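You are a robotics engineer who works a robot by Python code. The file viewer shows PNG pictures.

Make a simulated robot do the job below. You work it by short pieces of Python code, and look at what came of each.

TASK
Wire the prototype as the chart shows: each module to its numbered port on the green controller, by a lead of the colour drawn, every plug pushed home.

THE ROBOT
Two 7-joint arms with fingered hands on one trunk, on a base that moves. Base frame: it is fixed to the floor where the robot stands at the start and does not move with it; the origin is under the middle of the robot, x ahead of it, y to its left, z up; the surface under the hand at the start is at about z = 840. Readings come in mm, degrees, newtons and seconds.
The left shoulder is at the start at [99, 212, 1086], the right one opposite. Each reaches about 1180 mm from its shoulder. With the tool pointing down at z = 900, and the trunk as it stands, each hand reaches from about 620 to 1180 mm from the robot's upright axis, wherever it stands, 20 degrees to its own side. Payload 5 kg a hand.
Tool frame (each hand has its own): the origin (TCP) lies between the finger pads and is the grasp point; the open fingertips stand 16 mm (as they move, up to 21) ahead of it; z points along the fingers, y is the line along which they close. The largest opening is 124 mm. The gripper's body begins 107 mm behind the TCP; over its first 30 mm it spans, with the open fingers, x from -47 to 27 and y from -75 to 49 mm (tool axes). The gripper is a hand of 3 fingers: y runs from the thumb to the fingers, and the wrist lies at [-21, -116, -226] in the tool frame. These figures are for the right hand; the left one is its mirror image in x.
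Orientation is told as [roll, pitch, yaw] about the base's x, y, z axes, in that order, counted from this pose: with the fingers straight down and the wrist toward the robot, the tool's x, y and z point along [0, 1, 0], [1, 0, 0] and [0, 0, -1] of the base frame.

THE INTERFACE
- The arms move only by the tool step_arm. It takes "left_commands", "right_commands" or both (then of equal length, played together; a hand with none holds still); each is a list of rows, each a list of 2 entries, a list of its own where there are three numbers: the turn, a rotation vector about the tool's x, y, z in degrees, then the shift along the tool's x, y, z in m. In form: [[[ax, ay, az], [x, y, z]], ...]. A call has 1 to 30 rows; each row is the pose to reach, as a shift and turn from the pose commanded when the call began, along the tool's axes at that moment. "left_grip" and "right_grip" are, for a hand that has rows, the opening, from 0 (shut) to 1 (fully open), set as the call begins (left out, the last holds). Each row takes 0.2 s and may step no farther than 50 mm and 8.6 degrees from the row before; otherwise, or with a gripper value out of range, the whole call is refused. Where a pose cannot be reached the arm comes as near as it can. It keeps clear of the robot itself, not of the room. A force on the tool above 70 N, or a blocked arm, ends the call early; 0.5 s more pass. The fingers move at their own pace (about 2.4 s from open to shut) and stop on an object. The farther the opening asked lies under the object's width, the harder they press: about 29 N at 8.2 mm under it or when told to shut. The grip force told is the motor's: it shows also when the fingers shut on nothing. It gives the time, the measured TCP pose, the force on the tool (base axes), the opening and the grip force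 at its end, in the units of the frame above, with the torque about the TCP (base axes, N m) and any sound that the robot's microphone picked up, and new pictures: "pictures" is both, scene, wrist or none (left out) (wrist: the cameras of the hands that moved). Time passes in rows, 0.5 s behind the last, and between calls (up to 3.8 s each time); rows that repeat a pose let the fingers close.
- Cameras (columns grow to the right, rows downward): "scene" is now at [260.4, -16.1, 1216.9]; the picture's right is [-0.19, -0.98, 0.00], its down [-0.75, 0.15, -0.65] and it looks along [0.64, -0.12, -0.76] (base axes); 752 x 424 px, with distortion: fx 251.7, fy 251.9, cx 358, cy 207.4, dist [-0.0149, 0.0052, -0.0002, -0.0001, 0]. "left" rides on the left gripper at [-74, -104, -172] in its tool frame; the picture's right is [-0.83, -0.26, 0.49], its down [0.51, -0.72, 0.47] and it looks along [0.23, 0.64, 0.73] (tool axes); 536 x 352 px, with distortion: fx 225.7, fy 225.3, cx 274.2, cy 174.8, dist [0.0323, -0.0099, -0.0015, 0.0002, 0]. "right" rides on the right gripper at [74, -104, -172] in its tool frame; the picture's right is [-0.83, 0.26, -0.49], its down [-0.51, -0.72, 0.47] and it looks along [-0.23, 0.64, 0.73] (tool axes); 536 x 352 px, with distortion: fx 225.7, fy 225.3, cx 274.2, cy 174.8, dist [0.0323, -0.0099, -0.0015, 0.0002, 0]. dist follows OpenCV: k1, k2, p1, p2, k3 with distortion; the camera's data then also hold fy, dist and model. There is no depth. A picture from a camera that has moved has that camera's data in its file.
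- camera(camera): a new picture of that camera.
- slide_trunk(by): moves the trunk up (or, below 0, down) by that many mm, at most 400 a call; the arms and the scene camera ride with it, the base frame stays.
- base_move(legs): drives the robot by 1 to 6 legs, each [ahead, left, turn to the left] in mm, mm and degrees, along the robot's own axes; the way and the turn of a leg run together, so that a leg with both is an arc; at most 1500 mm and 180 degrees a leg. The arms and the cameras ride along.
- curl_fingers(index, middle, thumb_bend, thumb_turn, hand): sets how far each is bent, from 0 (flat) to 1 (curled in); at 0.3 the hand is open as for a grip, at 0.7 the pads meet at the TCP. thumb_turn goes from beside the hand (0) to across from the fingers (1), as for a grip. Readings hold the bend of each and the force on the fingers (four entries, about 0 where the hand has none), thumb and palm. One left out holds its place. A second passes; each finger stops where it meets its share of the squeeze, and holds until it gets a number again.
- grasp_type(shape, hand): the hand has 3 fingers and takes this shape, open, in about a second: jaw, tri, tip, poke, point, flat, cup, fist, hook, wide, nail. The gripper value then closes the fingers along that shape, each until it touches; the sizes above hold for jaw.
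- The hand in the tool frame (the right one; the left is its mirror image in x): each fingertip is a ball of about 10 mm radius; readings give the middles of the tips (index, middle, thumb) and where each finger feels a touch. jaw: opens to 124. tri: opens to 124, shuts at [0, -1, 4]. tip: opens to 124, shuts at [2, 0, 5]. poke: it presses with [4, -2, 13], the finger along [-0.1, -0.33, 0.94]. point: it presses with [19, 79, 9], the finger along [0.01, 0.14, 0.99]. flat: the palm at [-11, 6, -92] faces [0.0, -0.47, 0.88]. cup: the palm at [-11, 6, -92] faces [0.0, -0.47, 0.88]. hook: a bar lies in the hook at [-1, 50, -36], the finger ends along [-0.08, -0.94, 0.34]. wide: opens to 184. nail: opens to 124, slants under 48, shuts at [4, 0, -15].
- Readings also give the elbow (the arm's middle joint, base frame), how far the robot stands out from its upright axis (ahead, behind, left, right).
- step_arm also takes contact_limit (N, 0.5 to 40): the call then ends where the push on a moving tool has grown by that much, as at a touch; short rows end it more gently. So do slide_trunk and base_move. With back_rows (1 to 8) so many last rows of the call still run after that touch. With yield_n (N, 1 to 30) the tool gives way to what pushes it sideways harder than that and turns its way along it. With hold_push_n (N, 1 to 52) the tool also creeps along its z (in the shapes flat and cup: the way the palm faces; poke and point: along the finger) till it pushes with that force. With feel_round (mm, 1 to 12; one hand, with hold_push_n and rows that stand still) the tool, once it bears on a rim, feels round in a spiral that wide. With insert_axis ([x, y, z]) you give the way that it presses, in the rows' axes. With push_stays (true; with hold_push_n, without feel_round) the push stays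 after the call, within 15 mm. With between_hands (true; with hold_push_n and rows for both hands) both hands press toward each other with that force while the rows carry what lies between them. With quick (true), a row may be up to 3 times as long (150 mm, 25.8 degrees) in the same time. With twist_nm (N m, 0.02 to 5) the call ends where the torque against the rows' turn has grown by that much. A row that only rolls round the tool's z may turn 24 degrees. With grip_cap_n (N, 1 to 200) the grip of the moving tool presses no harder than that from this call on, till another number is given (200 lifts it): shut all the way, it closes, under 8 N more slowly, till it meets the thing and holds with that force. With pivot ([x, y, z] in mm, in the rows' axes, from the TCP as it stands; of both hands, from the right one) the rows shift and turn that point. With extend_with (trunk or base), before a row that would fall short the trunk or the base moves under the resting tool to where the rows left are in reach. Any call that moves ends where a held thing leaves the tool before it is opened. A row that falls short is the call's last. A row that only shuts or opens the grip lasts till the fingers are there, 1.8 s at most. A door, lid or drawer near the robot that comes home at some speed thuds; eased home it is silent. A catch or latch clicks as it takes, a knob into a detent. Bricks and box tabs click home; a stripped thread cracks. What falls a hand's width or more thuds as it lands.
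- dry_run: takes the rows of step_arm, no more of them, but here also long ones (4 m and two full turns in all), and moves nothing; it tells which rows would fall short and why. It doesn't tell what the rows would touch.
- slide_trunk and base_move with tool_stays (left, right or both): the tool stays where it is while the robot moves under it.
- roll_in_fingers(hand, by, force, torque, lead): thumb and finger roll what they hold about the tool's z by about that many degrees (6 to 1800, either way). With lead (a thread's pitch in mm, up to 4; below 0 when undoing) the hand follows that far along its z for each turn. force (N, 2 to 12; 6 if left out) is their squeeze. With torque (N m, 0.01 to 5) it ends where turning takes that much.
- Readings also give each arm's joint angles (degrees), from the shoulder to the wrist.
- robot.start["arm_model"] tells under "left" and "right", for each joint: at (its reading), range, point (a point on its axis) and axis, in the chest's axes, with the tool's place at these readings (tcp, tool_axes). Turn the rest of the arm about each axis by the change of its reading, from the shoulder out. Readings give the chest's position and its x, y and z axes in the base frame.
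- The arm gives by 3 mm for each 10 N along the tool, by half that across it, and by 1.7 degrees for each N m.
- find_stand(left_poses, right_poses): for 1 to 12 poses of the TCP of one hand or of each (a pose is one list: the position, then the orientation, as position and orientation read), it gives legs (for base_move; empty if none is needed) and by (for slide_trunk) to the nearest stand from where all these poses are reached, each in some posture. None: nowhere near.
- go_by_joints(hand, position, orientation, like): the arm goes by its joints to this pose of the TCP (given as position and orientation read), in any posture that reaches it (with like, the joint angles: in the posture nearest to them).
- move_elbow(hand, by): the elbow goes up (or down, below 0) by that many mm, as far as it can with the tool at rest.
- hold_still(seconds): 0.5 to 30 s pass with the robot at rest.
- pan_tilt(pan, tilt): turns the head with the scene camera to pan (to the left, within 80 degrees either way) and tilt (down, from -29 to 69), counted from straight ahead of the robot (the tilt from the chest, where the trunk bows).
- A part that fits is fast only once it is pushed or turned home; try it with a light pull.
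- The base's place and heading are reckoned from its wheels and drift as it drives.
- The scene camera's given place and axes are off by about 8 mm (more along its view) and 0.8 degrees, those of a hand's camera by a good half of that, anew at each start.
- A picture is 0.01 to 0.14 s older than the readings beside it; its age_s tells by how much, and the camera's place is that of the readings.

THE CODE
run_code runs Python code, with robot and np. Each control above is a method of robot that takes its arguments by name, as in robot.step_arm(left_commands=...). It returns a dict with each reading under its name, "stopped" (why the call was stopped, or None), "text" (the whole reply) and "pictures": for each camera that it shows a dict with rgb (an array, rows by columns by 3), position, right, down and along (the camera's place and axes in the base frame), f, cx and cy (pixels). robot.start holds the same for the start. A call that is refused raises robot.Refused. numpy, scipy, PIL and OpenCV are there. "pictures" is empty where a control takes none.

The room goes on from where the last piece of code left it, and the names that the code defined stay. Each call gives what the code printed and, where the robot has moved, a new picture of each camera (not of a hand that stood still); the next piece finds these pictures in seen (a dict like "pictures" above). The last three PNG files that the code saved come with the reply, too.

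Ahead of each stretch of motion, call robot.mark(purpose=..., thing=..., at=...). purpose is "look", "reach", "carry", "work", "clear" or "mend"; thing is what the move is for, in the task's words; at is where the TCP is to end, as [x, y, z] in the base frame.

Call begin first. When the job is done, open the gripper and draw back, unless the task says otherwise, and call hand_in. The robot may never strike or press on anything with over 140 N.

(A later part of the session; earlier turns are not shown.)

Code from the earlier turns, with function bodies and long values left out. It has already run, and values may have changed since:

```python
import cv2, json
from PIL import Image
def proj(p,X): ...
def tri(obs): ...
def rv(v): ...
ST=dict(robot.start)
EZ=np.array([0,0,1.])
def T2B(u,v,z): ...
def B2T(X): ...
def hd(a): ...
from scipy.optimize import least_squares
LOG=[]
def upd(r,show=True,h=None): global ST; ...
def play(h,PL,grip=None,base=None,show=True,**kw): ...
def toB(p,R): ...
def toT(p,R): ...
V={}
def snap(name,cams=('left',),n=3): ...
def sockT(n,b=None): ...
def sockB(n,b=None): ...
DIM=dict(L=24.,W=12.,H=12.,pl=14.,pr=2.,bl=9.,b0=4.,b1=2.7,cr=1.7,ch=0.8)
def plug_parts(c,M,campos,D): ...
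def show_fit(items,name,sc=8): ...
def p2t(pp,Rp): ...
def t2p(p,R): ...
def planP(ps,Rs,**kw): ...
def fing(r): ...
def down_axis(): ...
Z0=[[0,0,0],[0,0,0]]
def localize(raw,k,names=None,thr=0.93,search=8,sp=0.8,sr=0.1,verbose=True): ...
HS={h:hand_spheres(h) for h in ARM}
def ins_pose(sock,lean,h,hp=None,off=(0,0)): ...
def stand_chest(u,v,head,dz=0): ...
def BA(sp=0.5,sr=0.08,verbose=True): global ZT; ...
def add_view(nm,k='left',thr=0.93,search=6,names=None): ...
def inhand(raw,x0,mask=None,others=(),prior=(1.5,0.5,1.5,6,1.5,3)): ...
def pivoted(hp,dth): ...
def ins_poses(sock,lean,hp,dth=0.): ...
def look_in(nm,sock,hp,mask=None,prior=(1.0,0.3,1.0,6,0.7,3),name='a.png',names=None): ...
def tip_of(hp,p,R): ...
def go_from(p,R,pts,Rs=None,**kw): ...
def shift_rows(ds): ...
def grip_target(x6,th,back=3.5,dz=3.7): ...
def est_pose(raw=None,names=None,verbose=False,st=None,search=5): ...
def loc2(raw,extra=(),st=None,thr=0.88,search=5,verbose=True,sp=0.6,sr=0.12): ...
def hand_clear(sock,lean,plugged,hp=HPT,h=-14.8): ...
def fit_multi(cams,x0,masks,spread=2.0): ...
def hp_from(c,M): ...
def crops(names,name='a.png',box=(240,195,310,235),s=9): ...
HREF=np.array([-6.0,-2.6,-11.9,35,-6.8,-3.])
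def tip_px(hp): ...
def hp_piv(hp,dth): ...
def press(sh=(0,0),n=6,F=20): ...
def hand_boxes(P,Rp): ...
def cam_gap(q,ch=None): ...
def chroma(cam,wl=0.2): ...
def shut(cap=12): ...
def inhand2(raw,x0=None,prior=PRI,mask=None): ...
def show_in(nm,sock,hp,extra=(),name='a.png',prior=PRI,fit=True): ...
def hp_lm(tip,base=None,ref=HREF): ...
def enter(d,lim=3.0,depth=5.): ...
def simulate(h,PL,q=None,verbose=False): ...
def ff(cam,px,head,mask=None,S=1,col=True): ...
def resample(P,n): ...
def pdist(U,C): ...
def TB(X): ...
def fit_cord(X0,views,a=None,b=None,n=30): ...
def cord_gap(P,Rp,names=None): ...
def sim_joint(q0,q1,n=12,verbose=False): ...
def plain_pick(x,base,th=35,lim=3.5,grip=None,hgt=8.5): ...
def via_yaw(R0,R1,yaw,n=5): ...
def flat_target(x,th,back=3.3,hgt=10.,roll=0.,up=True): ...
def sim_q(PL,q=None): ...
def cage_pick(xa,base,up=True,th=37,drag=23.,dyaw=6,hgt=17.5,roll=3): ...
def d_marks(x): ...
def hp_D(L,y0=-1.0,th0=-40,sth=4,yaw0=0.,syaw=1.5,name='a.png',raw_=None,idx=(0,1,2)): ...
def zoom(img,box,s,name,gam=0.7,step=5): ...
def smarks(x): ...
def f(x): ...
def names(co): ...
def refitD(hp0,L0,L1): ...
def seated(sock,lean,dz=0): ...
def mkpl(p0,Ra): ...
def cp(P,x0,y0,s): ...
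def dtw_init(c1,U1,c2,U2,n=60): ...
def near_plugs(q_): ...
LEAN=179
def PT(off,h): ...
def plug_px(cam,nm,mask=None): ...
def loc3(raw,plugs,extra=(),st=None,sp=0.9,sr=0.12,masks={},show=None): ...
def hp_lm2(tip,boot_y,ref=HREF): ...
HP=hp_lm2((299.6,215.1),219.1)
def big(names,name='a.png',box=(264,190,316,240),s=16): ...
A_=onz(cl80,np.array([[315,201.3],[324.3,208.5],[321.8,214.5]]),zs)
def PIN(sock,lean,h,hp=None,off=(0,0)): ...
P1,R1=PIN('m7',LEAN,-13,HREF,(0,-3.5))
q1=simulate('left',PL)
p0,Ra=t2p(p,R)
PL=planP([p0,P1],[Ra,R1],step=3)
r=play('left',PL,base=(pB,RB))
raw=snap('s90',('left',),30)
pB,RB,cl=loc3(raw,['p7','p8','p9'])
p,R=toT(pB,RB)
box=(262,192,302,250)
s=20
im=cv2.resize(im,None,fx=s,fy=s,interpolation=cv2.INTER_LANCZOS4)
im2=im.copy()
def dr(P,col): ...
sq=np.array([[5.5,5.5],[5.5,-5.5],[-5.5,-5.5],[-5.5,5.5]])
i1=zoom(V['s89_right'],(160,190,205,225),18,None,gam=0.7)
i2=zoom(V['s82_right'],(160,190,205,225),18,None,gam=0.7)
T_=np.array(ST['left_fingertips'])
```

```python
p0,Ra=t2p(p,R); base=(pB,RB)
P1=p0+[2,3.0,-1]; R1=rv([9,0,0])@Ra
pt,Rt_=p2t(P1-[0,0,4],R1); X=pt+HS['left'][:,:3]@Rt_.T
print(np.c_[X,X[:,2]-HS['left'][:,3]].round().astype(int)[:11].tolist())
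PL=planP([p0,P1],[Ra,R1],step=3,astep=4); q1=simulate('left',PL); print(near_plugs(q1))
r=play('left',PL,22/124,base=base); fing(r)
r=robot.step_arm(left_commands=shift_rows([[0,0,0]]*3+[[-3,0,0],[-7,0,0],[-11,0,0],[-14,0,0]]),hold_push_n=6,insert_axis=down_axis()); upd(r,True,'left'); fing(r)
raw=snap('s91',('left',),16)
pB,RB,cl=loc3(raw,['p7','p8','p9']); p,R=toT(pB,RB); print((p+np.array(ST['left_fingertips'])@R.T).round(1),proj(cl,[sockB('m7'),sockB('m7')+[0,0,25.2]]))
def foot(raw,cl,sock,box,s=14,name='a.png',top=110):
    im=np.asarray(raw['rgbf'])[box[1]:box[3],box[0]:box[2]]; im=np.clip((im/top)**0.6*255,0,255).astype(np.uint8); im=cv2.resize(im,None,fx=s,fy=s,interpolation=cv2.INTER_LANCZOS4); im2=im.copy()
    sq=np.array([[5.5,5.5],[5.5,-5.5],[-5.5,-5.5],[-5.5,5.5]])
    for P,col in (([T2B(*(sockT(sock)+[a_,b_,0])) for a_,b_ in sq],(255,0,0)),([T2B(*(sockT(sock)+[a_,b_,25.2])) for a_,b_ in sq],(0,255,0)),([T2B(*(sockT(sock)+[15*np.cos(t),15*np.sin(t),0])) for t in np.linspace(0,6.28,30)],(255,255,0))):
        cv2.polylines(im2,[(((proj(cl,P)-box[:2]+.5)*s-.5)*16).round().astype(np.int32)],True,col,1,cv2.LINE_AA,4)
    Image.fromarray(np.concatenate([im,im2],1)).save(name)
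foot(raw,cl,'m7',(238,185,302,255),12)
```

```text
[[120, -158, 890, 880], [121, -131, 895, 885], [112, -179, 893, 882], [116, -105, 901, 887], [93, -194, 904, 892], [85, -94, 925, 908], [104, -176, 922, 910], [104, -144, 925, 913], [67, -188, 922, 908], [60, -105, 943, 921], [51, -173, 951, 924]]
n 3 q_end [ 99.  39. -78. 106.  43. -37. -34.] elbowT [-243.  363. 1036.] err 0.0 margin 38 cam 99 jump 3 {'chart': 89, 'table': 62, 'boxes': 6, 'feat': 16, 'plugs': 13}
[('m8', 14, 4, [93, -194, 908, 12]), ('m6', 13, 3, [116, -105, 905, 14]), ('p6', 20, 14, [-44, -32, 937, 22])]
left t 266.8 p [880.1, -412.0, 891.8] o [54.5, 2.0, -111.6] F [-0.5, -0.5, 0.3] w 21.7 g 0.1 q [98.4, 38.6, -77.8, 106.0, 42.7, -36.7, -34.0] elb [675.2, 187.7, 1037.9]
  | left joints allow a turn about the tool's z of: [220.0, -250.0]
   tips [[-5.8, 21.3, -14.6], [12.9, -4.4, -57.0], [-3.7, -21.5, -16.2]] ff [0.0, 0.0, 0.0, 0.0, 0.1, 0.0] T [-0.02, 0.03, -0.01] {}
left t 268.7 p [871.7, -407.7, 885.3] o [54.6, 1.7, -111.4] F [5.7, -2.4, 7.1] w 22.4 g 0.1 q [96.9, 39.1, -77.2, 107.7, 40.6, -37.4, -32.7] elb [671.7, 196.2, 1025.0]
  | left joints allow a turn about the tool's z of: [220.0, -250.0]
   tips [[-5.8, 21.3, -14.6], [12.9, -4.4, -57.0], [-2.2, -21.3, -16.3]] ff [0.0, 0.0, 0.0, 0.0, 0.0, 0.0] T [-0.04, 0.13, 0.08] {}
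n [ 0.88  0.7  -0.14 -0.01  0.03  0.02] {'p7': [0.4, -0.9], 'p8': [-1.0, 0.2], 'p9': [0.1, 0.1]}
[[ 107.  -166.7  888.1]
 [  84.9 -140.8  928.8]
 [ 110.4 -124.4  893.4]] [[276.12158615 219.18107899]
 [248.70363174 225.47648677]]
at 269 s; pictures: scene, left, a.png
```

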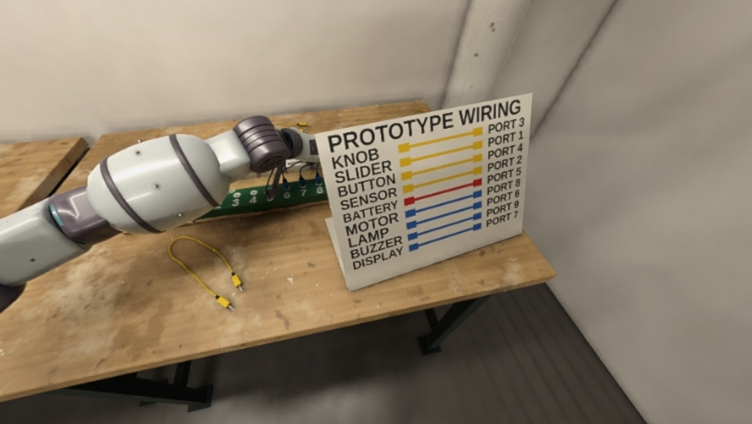

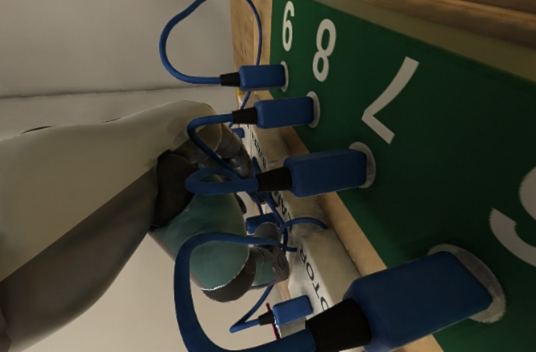

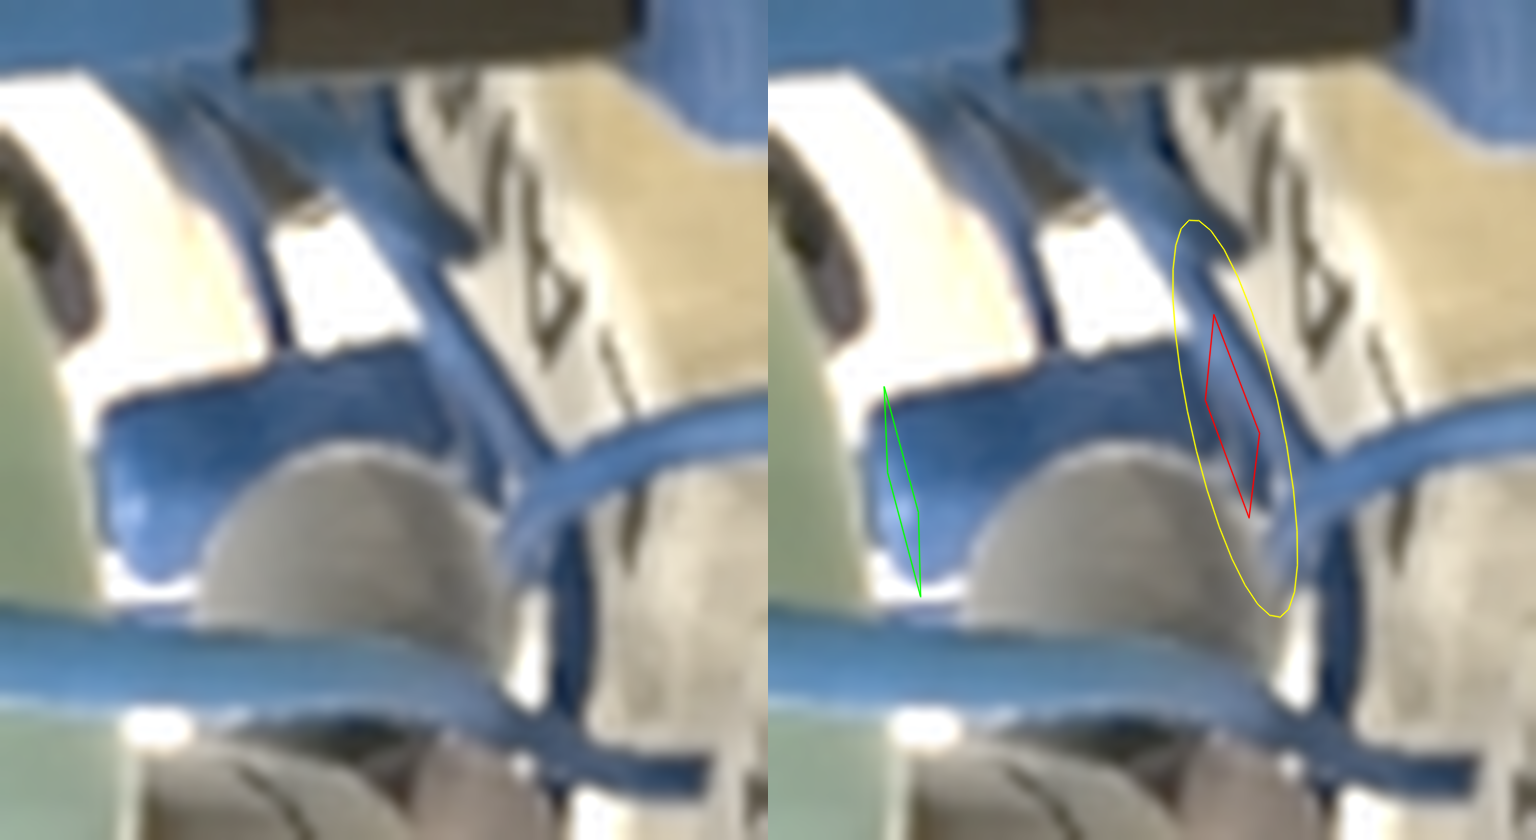

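```python
P1,R1=PIN('m7',LEAN,8,HREF,(-12,-2))
r=robot.step_arm(left_commands=shift_rows([[3,0,6]])); upd(r,True,'left')
raw=snap('tmp',('left',),2); pB,RB,cl=loc3(raw,['p7','p8','p9']); p0,Ra=t2p(*toT(pB,RB))
PL=planP([p0,P1],[Ra,R1],step=8,astep=4); simulate('left',PL)
r=play('left',PL,base=(pB,RB)); fing(r)
raw=snap('s92',('left','right'),16)
pB,RB,cl=loc3(raw,['p7','p8','p9']); p,R=toT(pB,RB); print((p+np.array(ST['left_fingertips'])@R.T).round(1),proj(cl,[sockB('m7'),sockB('m7')+[0,0,25.2]]))
foot(raw,cl,'m7',(245,175,325,260),11); zoom(V['s92_right'],(135,170,205,230),13,'b.png',step=10,gam=0.8)
```

```text
left t 269.4 p [873.0, -408.6, 890.1] o [54.4, 2.0, -111.6] F [0.5, -0.9, 0.3] w 22.2 g 0.0 q [97.6, 39.0, -77.3, 107.5, 41.6, -37.6, -33.1] elb [676.1, 193.6, 1031.1]
  | left joints allow a turn about the tool's z of: [220.0, -250.0]
n [ 0.85  0.98 -0.03 -0.01  0.03  0.02] {'p7': [0.4, -0.9], 'p8': [-0.8, 0.2], 'p9': [-0.0, 0.0]}
n 3 q_end [ 95.  41. -74. 109.  42. -31. -30.] elbowT [-261.  379. 1021.] err 0.0 margin 35 cam 99 jump 2 {'chart': 87, 'table': 74, 'boxes': 15, 'feat': 27, 'plugs': 15}
left t 270.5 p [865.5, -409.5, 912.1] o [55.2, -6.4, -111.9] F [0.1, 0.1, 0.6] w 22.8 g 0.0 q [94.9, 40.9, -73.8, 108.9, 41.9, -31.4, -30.5] elb [664.7, 210.0, 1020.0]
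  | left joints allow a turn about the tool's z of: [230.0, -240.0]
   tips [[-5.5, 20.8, -15.8], [12.9, -4.4, -57.0], [-2.9, -21.1, -15.7]] ff [0.0, 0.0, 0.0, 0.1, 0.0, 0.0] T [-0.02, -0.01, -0.01] {}
n [ 0.3   1.67 -0.11 -0.02  0.02  0.02] {'p7': [0.5, -0.9], 'p8': [-0.7, -0.3], 'p9': [0.1, 0.3]}
[[ 102.4 -168.1  918.8]
 [  81.3 -137.1  954.4]
 [ 107.  -126.5  916.2]] [[305.09287292 221.935864  ]
 [278.1384454  224.77878256]]
at 270 s; pictures: scene, left, a.png, b.png
```

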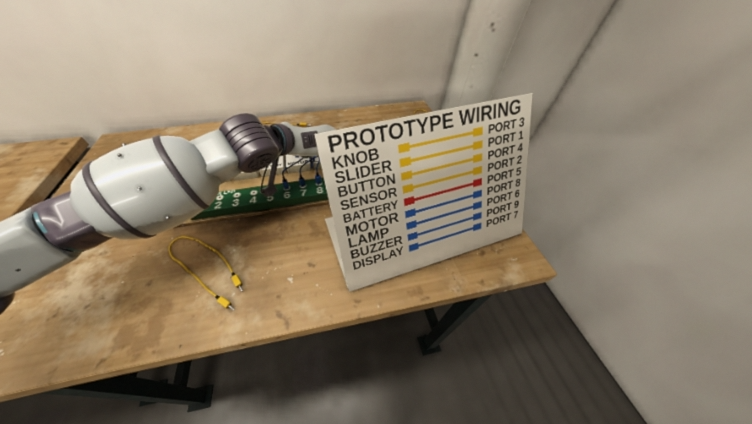

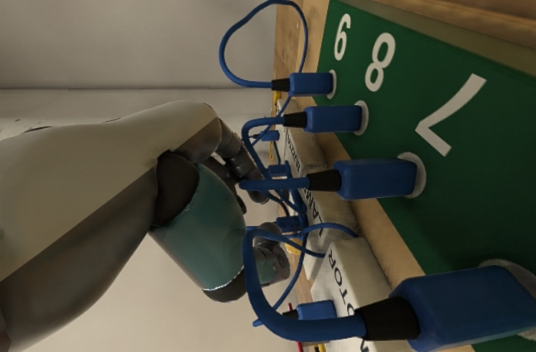

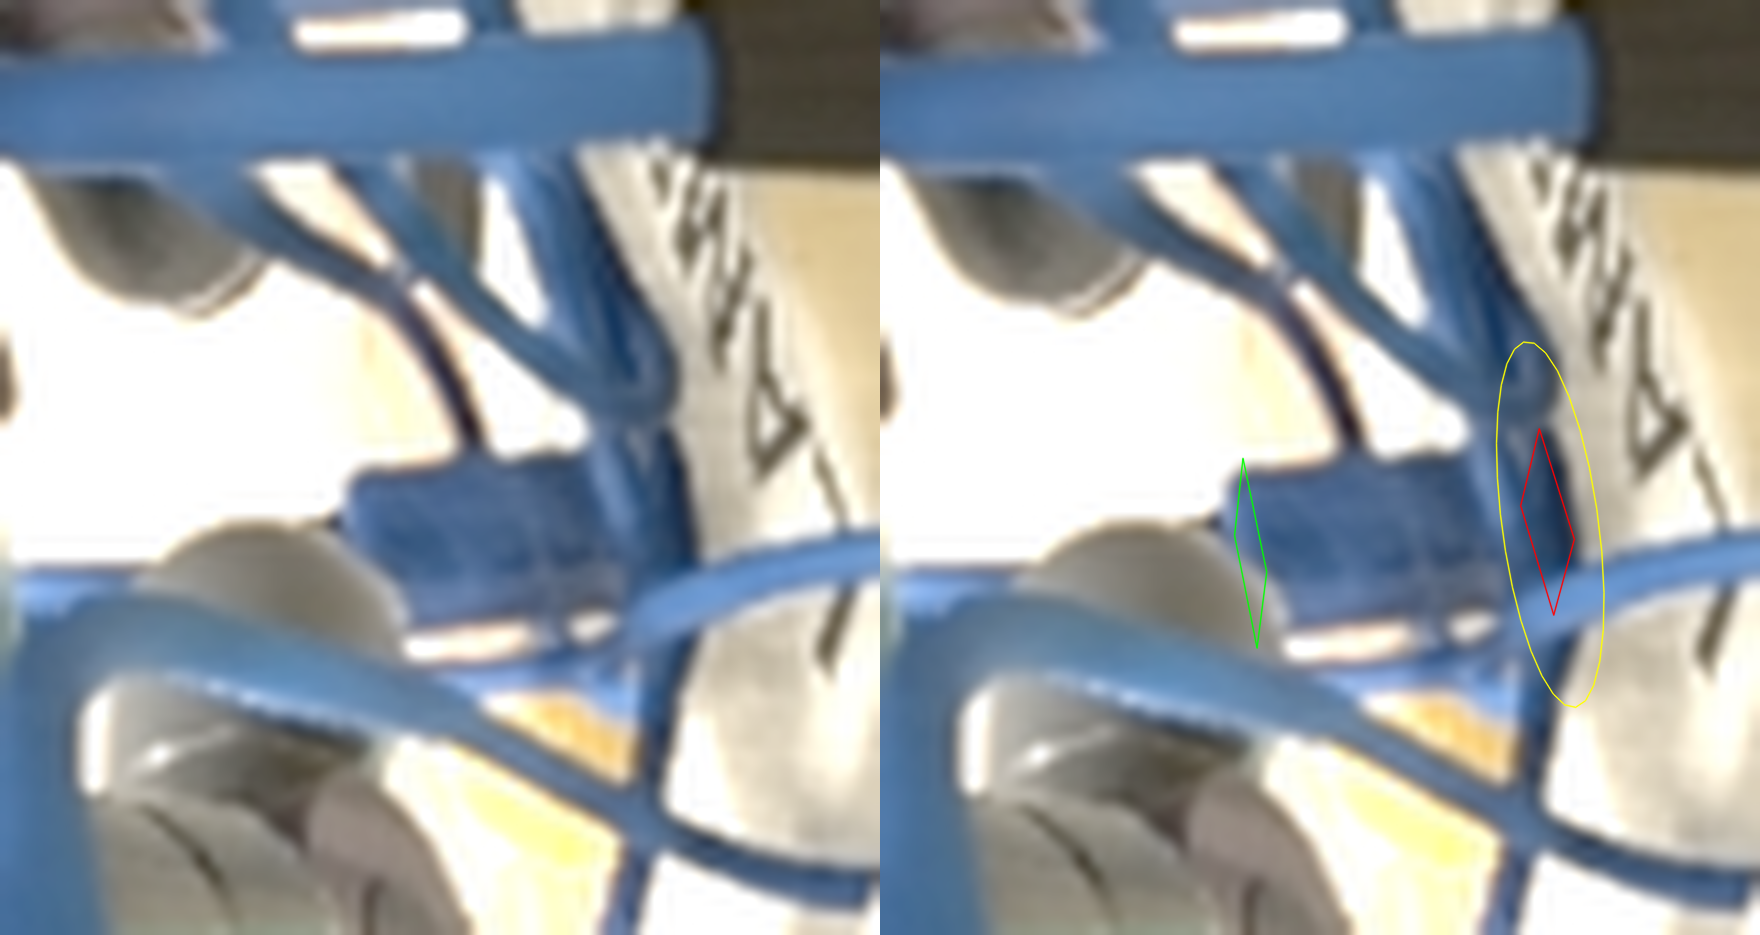

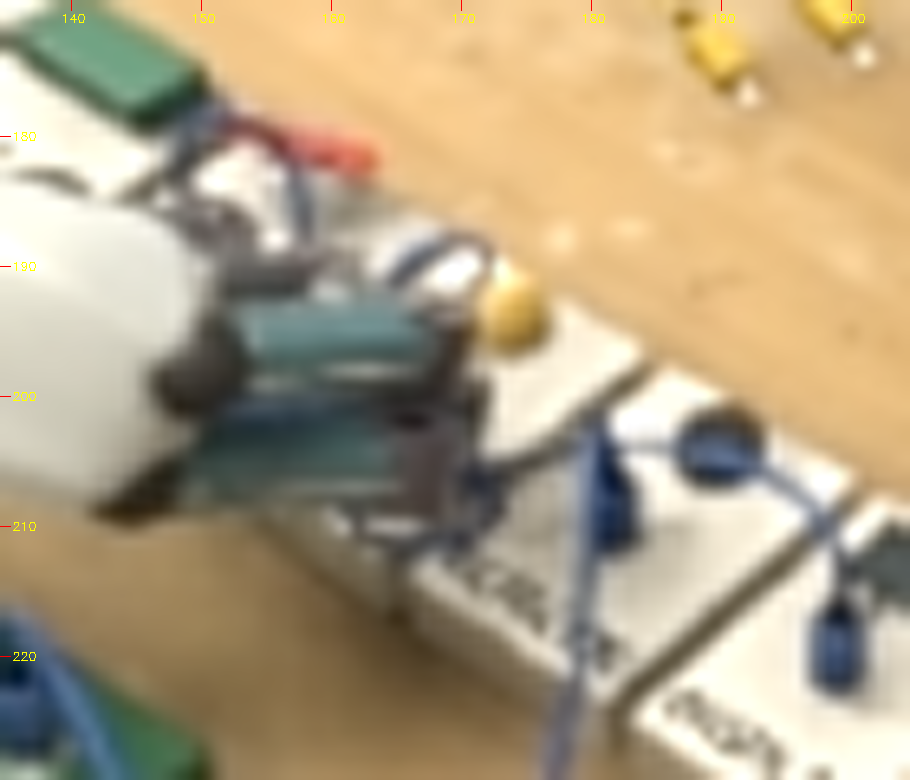

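```python
p0,Ra=t2p(p,R)
P1,R1=PIN('m7',LEAN,-12.3,HREF); print((P1-p0).round(1))
PL=planP([p0,P1+[0,0,20],P1+[0,0,16],P1],[Ra,R1],step=6); simulate('left',PL)
robot.mark(purpose='mend',thing='blue plug in the LAMP, taken again',at=PL[-1][0].round().tolist())
r=play('left',PL,17/124,base=(pB,RB),contact_limit=5); fing(r)
raw=snap('s93',('left',),10)
pB,RB,cl=loc3(raw,['p7','p8','p9']); p,R=toT(pB,RB); print((tip_of(HREF,p,R)-sockT('m7')).round(1),(p+np.array(ST['left_fingertips'])@R.T).round(1))
foot(raw,cl,'m7',(238,185,302,250),12)
```

```text
[ 13.1   1.7 -19.4]
n 7 q_end [ 94.  40. -75. 106.  42. -29. -32.] elbowT [-261.  374. 1015.] err 0.0003 margin 37 cam 99 jump 1 {'chart': 95, 'table': 57, 'boxes': 7, 'feat': 18, 'plugs': 13}
left t 272.3 p [880.8, -412.2, 893.7] o [55.2, -6.9, -111.5] F [-1.3, 0.8, 0.6] w 17.0 g 0.1 q [93.7, 40.1, -74.0, 106.2, 41.3, -29.4, -31.2] elb [664.3, 204.8, 1010.4]
  | left joints allow a turn about the tool's z of: [230.0, -250.0]
   tips [[-5.3, 18.6, -15.0], [12.9, -4.4, -57.0], [-1.9, -20.3, -15.1]] ff [0.0, 0.0, 0.0, 0.0, 0.1, 0.0] T [0.07, 0.01, -0.03] {}
n [ 0.8   0.38  0.18 -0.02  0.02  0.01] {'p7': [0.2, 0.2], 'p8': [-0.8, -0.3], 'p9': [0.1, -0.1]}
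[  0.1  -0.6 -12. ] [[ 116.6 -164.9  899.4]
 [  94.4 -135.9  935.3]
 [ 121.  -126.2  897.5]]
at 272 s; pictures: scene, left, a.png
```

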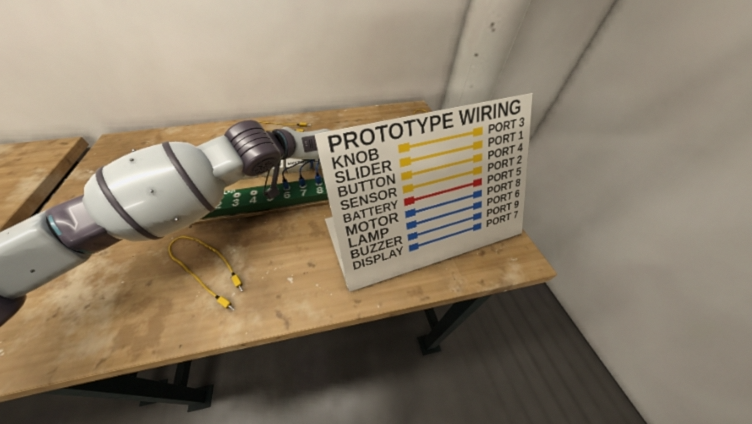

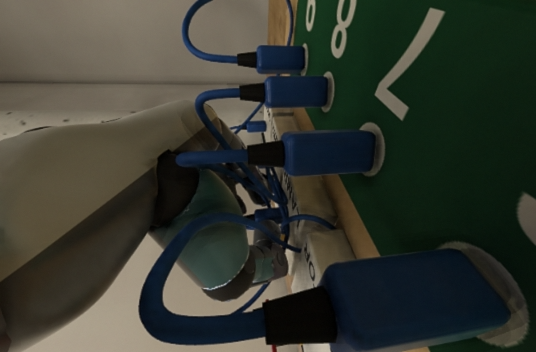

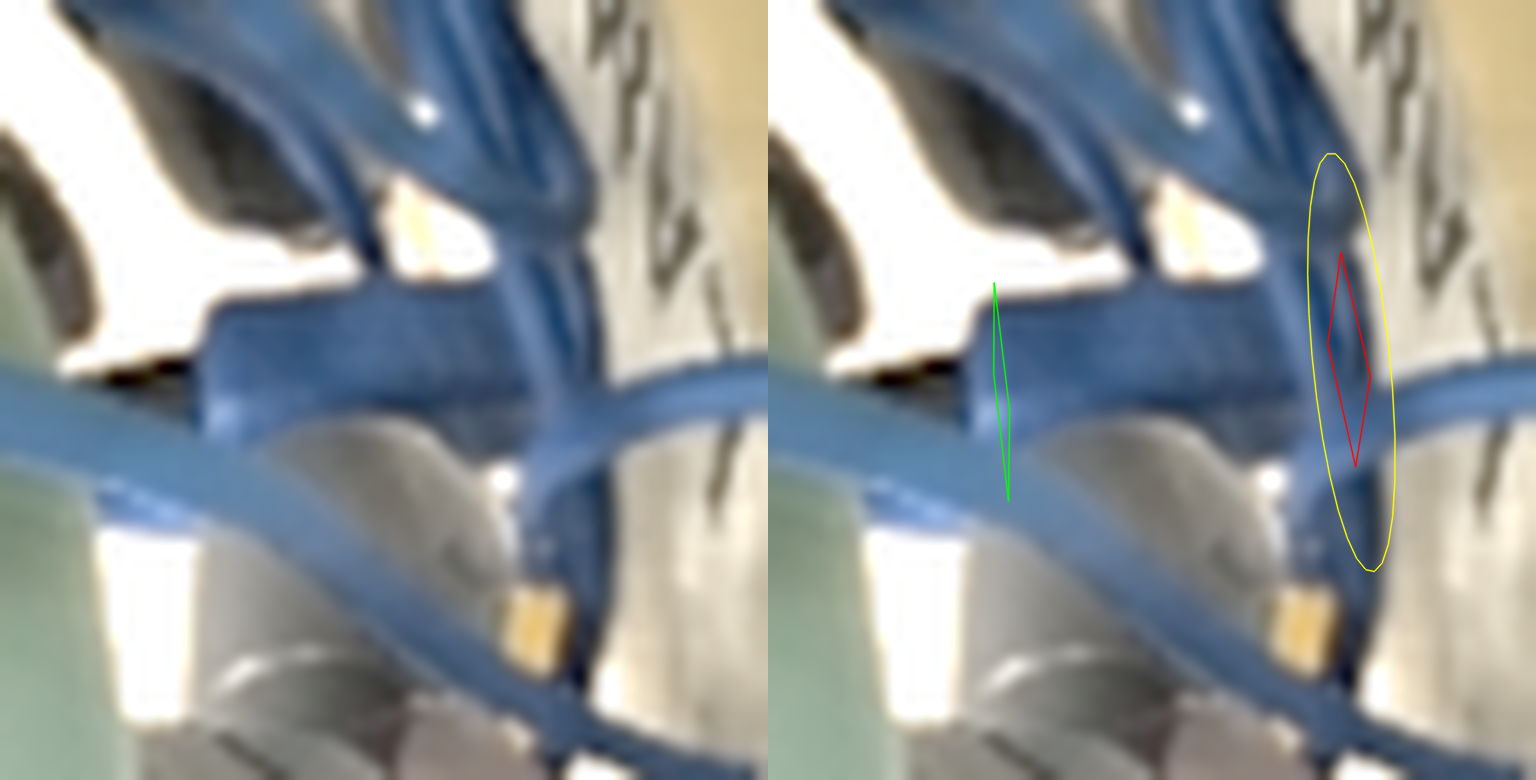

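```python
r=robot.step_arm(left_commands=[Z0],left_grip=0,grip_cap_n=14); upd(r,True,'left'); fing(r)
raw=snap('s94',('left',),8); big(['s93','s94'],box=(238,185,302,250),s=12)
```

```text
left t 273.2 p [878.8, -413.5, 894.4] o [55.2, -6.9, -111.5] F [-0.5, -2.1, 1.3] w 5.6 g 2.4 q [93.7, 40.0, -74.0, 106.3, 41.3, -29.4, -31.2] elb [663.3, 203.9, 1010.2]
  | left joints allow a turn about the tool's z of: [230.0, -250.0]
   tips [[-5.9, 10.7, -12.8], [12.9, -4.4, -57.0], [-1.9, -20.3, -15.1]] ff [0.4, 0.0, 0.1, 0.0, 0.8, 0.0] T [0.0, 0.04, 0.03] {'left_touch': [[-4.7, 2.0, -14.1], None, [-3.3, -9.4, -15.2]]}
at 273 s; pictures: scene, left, a.png
```

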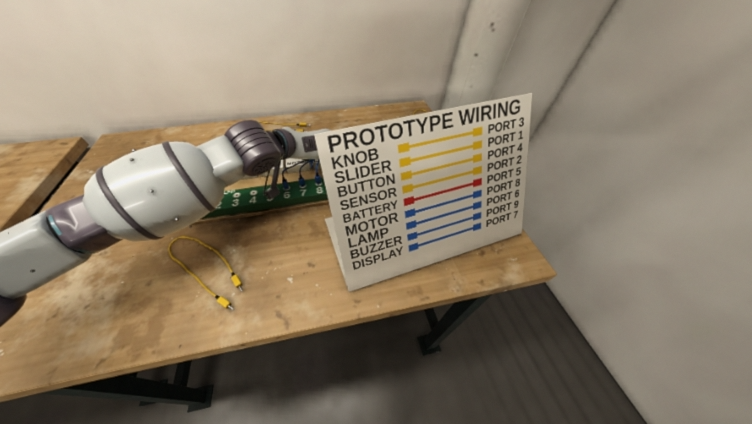

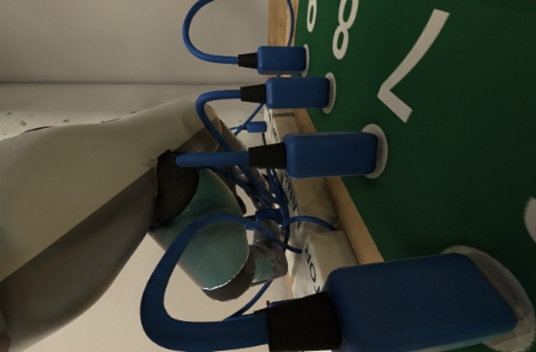

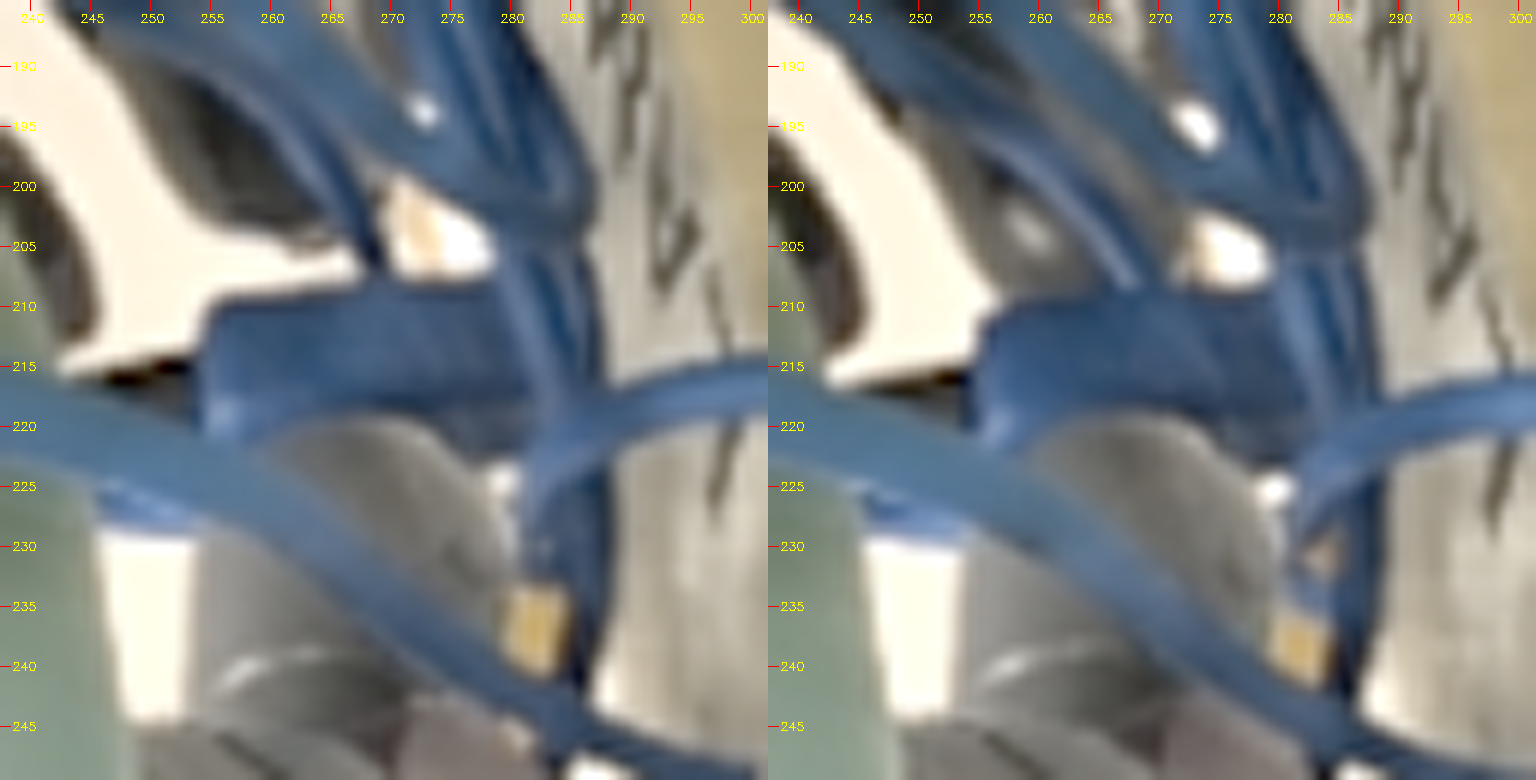

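```python
r=robot.step_arm(left_commands=[Z0]*2); upd(r,True,'left'); fing(r)
if min(r['left_finger forces'][0],r['left_finger forces'][4])>4.5:
    robot.mark(purpose='mend',thing='blue plug drawn out of the curl at the LAMP',at=(np.array(ST['left_position'])+[0,0,42]).round().tolist())
    r=robot.step_arm(left_commands=shift_rows([[0,0,4],[0,0,10],[0,0,17],[0,0,26],[-1,1,35],[-2,2,40]])); upd(r,True,'left'); fing(r)
raw=snap('s95',('left','right'),8); zoom(raw,(235,140,365,270),8,'a.png',step=10,gam=0.6); zoom(V['s95_right'],(125,165,205,235),14,'b.png',step=10,gam=0.9)
```

```text
left t 274.1 p [879.0, -413.2, 894.7] o [55.2, -7.0, -111.5] F [-1.3, -4.0, 1.9] w 3.9 g 14.3 q [93.7, 40.0, -73.9, 106.2, 41.3, -29.4, -31.1] elb [663.3, 203.9, 1010.2]
  | left joints allow a turn about the tool's z of: [230.0, -250.0]
   tips [[-6.0, 10.2, -14.2], [13.1, -4.9, -65.7], [-3.0, -16.8, -15.6]] ff [5.8, 0.0, 0.1, 0.0, 12.7, 0.0] T [-0.01, 0.06, 0.04] {'left_touch': [[-4.8, 3.3, -13.7], None, [-2.7, -9.0, -13.8]]}
left t 275.8 p [880.1, -409.2, 932.1] o [55.2, -6.9, -111.5] F [0.2, -0.1, -0.9] w 1.6 g 6.5 q [96.8, 41.0, -73.5, 108.1, 44.6, -31.8, -31.4] elb [668.2, 206.9, 1029.2]
  | left joints allow a turn about the tool's z of: [230.0, -240.0]
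   tips [[-6.3, 8.1, -12.9], [12.5, -1.4, -71.4], [-2.2, -16.8, -15.6]] ff [0.4, 0.0, 0.1, 0.0, 7.4, 0.0] T [-0.01, -0.01, 0.02] {'left_touch': [None, None, [-6.3, -10.5, -9.2]]}
at 276 s; pictures: scene, left, a.png, b.png
```

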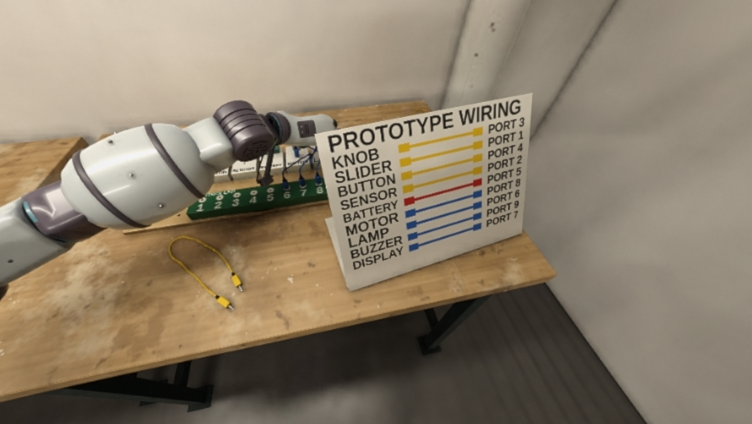

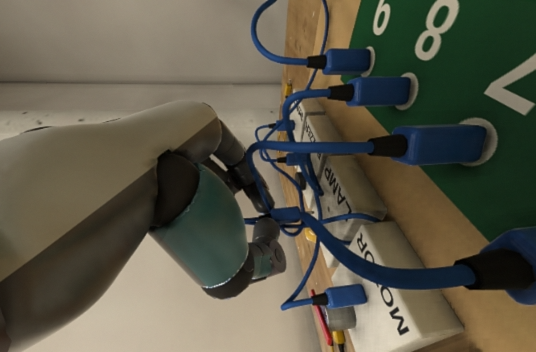

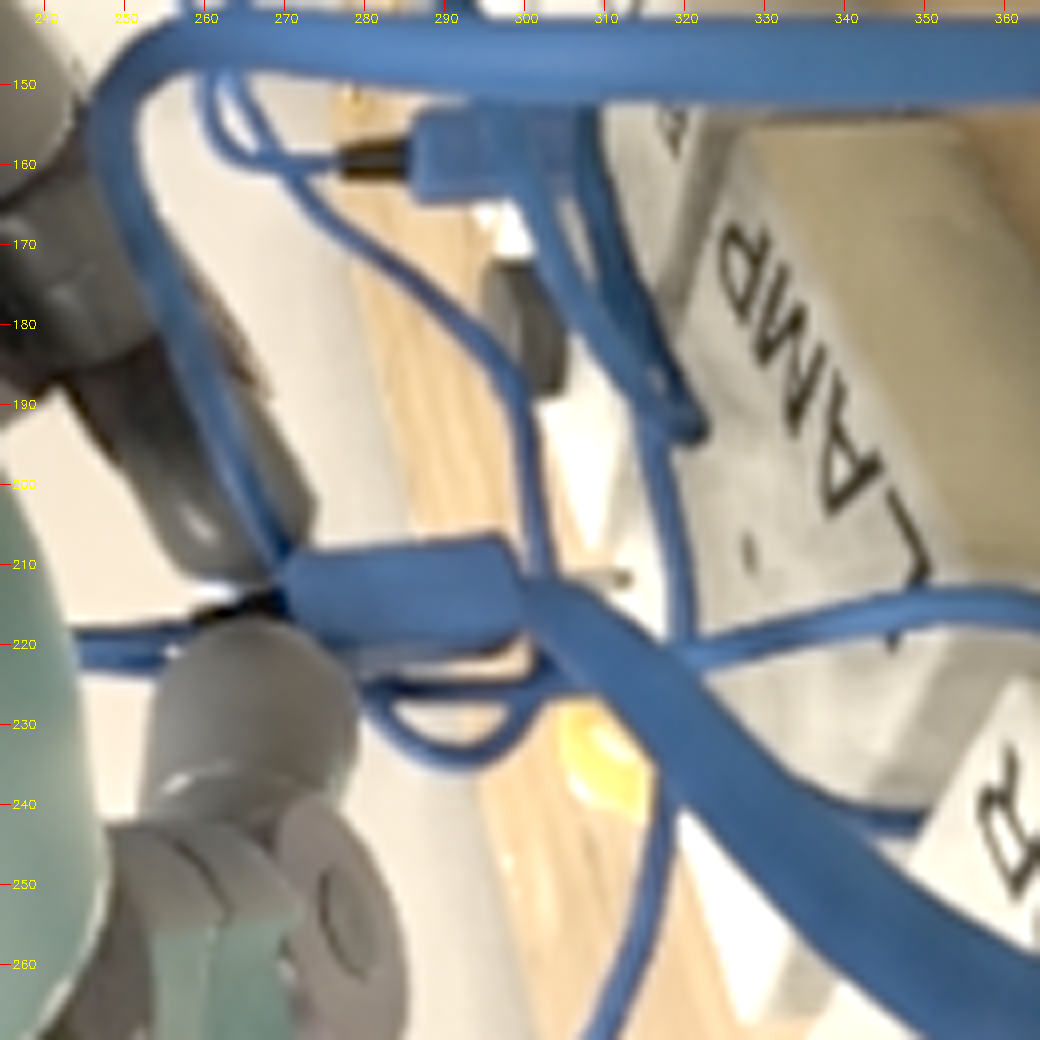

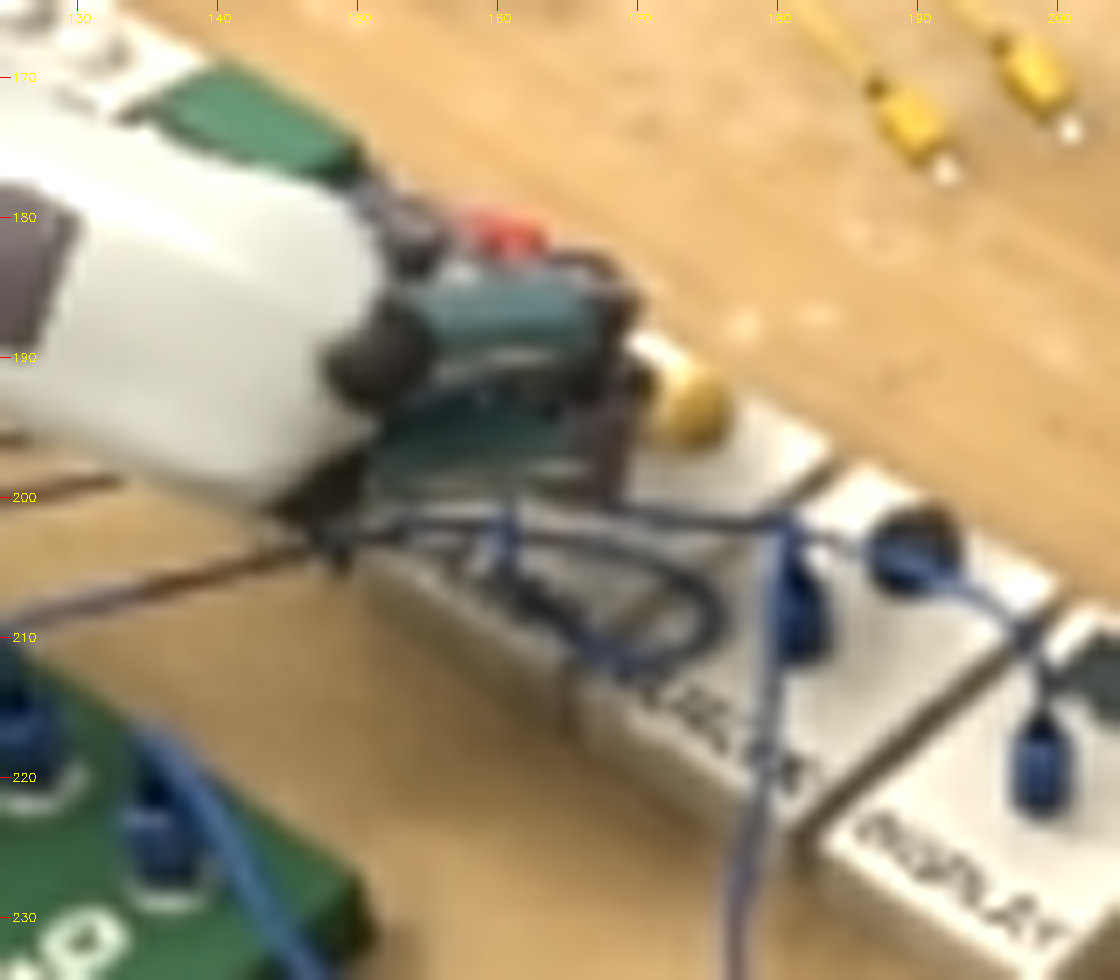

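```python
raw=snap('s95',('left',),24)
pB,RB,cl=loc3(raw,['p7','p8','m6'],extra=[('m7',np.array([328.2,208.6]))]); p,R=toT(pB,RB); print((p+np.array(ST['left_fingertips'])@R.T).round(1), (p+R@np.array([-6.3,-10.5,-9.2])).round(1))
box=(252,192,332,242); s=20
im=np.asarray(raw['rgbf'])[box[1]:box[3],box[0]:box[2]]; im=np.clip((im/110)**0.6*255,0,255).astype(np.uint8); im=cv2.resize(im,None,fx=s,fy=s,interpolation=cv2.INTER_LANCZOS4); Image.fromarray(im).save('a.png')
```

```text
n [ 0.58  1.14 -0.54 -0.02 -0.05  0.05] {'p7': [-0.1, -0.4], 'p8': [-1.4, 0.0], 'm6': [-0.3, 0.2], 'm7h': [0.6, -0.1]}
[[ 116.7 -151.5  935.7]
 [  80.5 -133.9  983. ]
 [ 118.5 -126.3  937.5]] [ 120.9 -133.6  931.3]
at 276 s; pictures: a.png
```

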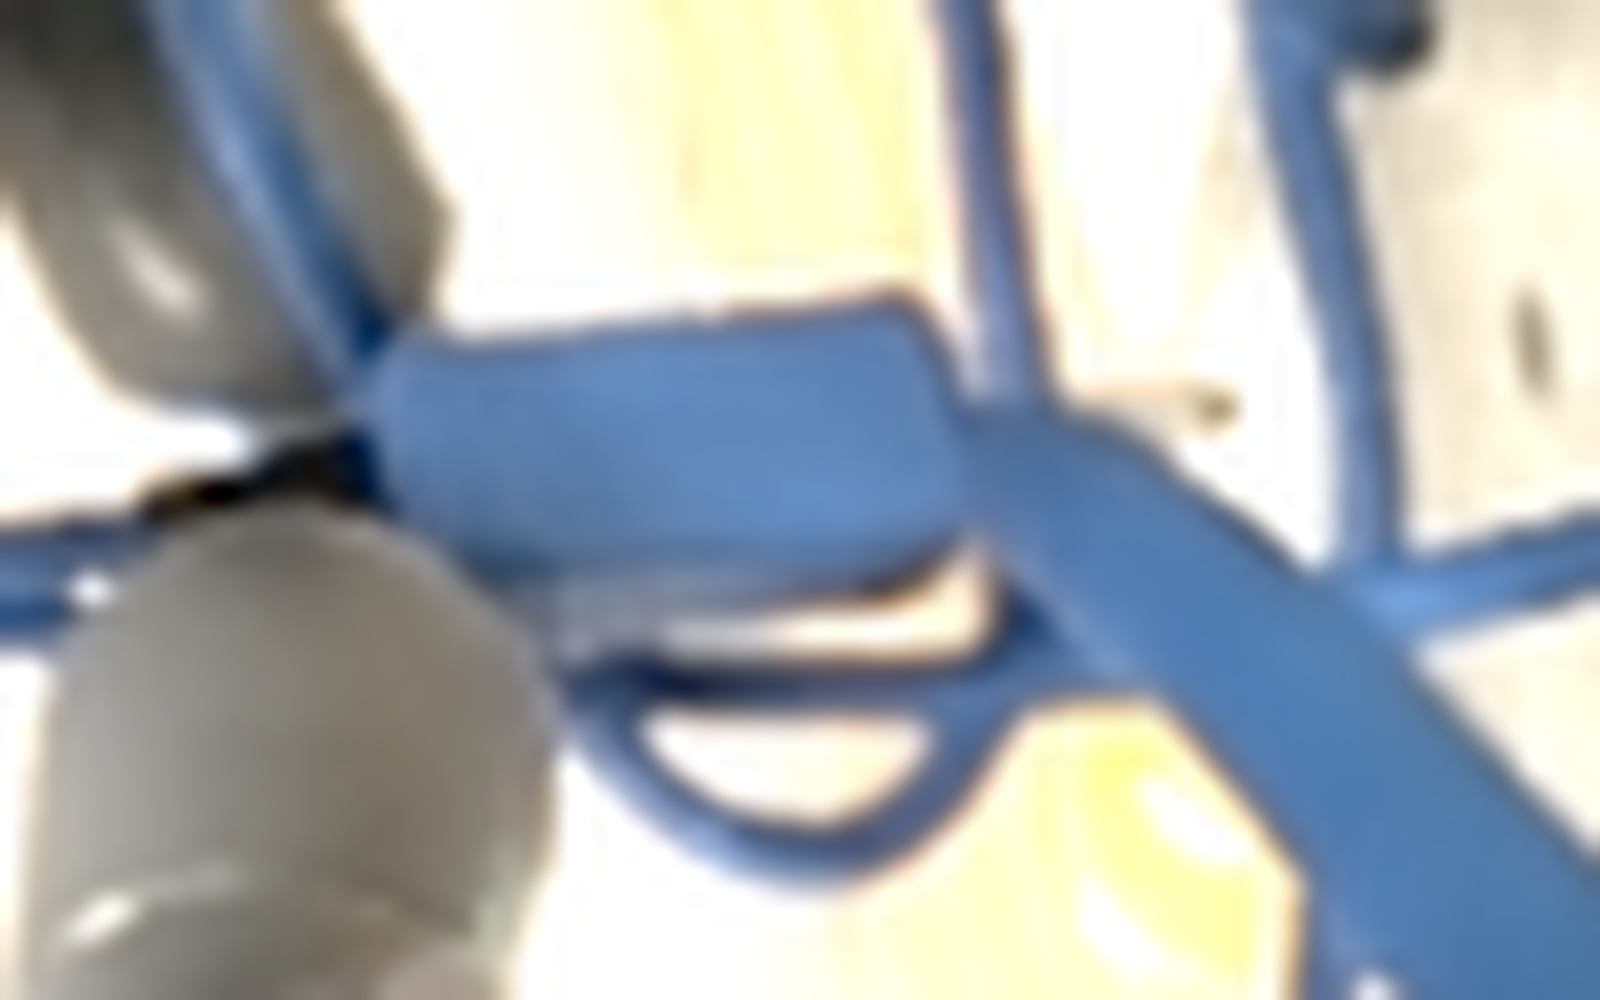

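```python
cr=localize(V['s95_right'],'right',thr=0.8)
Rr=resample(cp([(560,495),(625,512),(700,520),(790,527),(870,545),(930,565),(1000,610),(1040,680)],125,165,14),200)
for u in cp([(235,95),(290,180),(340,235),(420,285),(495,350),(525,410),(535,480),(540,560)],235,140,8):
    T=[tri([(cl,u),(cr,w)]) for w in Rr]; e=np.array([np.abs(t[1]).sum() for t in T]); i=e.argmin(); print(u.round(),B2T(T[i][0]).round(),e[i].round(1),i)
# plug pose from landmarks
Lm=np.array([(313.6,211.9),(258.8,218.9),(297.3,206.2),(272,208.8),(296.5,221.3),(279,223.3)])
def mk6(x):
    a_=rv([x[3],x[4],0])@(-EZ); n_=rv([x[3],x[4],0])@hd(x[5]); s_=np.cross(n_,a_); return x[:3],np.c_[a_,s_,n_]
def g(x):
    c_,M_=mk6(x); cB,MB=toB(c_,M_); P=[pp for n_,pp in plug_parts(cB,MB,np.asarray(cl['position']),DIM) if n_=='edge'][0]; H=cv2.convexHull(proj(cl,P).astype(np.float32))
    uv=proj(cl,[cB+27.4*MB[:,0],cB-22.6*MB[:,0]])
    edge=[(276,209.0),(285,207.9),(296,206.4),(282,222.9),(294,221.6),(299.6,212),(270.3,213)]
    dd=[cv2.pointPolygonTest(H,e_,True) for e_ in edge]
    th=np.array([120.9,-133.6,931.3]); loc=M_.T@(th-c_); dthumb=np.linalg.norm(np.maximum(np.abs(loc)-[12.6,5.5,5.5],0))
    return np.r_[((uv-Lm[:2])/[0.4,0.3]).ravel()*[1,1,.5,1],np.array(dd)/0.3,dthumb/0.7,x[3]/10,x[4]/10]
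for l0 in (160,190):
    s_=least_squares(g,[121,-141,917,0,0,l0],diff_step=None,x_scale=[1,1,1,2,2,5],jac=lambda x:np.stack([(g(x+np.eye(6)[i]*h_)-g(x-np.eye(6)[i]*h_))/(2*h_) for i,h_ in enumerate([.2,.2,.2,.5,.5,1.5])],1)); x6=s_.x
    c6,M6=mk6(x6); print(x6.round(1),g(x6).round(1),'tip',(c6+27.4*M6[:,0]).round(1),'boot',(c6-17*M6[:,0]).round(1),np.sqrt(np.diag(np.linalg.inv(s_.jac.T@s_.jac))).round(1))
show_fit([(cl,*toB(c6,M6),DIM)],'a.png')
```

```text
right ['p4', 'p5'] n [-0.07  0.26 -0.07 -0.05 -0.03 -0.05] rms 0.05
[264. 151.] [ 128. -242.  925.] 0.0 131
[271. 162.] [ 122. -215.  921.] 0.0 89
[277. 169.] [ 103. -183.  921.] 0.0 26
[287. 175.] [ 120. -190.  908.] 0.0 57
[296. 183.] [ 115. -173.  902.] 0.0 31
[300. 191.] [ 107. -157.  903.] 0.0 1
[301. 200.] [ 111. -152.  901.] 5.1 0
[302. 210.] [ 115. -147.  899.] 11.4 0
[ 120.3 -140.9  919.2   -5.4   -4.   159. ] [-0.  -0.7  1.1 -0.2 -0.2 -0.2 -0.7  1.3 -0.   0.6  1.5  1.1 -0.5 -0.4] tip [ 122.2 -143.4  892. ] boot [ 119.1 -139.3  936.1] [1.5 1.1 0.4 1.3 1.9 2.4]
[ 120.2 -140.9  919.2   -5.4   -4.   249. ] [-0.  -0.7  1.1 -0.2 -0.2 -0.2 -0.7  1.3 -0.   0.6  1.5  1.1 -0.5 -0.4] tip [ 122.2 -143.4  892. ] boot [ 119.  -139.3  936.1] [1.5 1.1 0.4 1.3 1.9 2.4]
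at 276 s; pictures: a.png
```

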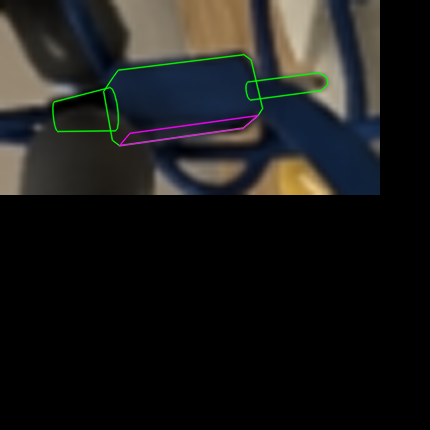

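```python
robot.mark(purpose='mend',thing='slipped blue plug, stood in the LAMP socket for a new grip',at=(np.array(ST['left_position'])-[0,0,19]).round().tolist())
r=robot.step_arm(left_commands=shift_rows([[-1.5,-0.6,-6],[-1.75,-0.7,-11],[-1.75,-0.7,-15.5]]),contact_limit=2.5); upd(r,True,'left'); fing(r)
raw=snap('s96',('left',),16)
pB,RB,cl=loc3(raw,['p7','p8','p9']); p,R=toT(pB,RB); print((p+np.array(ST['left_fingertips'])@R.T).round(1),proj(cl,sockB('m7')))
foot(raw,cl,'m7',(255,185,325,245),12)
```

```text
left t 276.9 p [877.5, -410.4, 918.1] o [55.2, -6.9, -111.5] F [0.0, -1.2, 1.0] w 1.6 g 6.3 q [95.3, 40.6, -73.4, 107.7, 43.1, -31.1, -31.2] elb [667.9, 209.8, 1023.6]
  | left joints allow a turn about the tool's z of: [230.0, -240.0]
   tips [[-6.3, 8.1, -12.9], [12.5, -1.4, -71.4], [-2.2, -16.8, -15.6]] ff [0.2, 0.1, 0.1, 0.1, 6.6, 0.1] T [0.01, 0.04, 0.02] {'left_touch': [[-7.4, 0.5, -11.2], None, [-5.4, -10.7, -9.0]]}
n [ 0.91  1.13  0.01 -0.02  0.03  0.03] {'p7': [0.4, -0.4], 'p8': [-0.8, -0.3], 'p9': [-0.0, 0.1]}
[[ 115.5 -153.8  920.2]
 [  79.4 -136.   967.6]
 [ 117.3 -128.5  922.1]] [[311.64490972 212.99431319]]
at 277 s; pictures: scene, left, a.png
```

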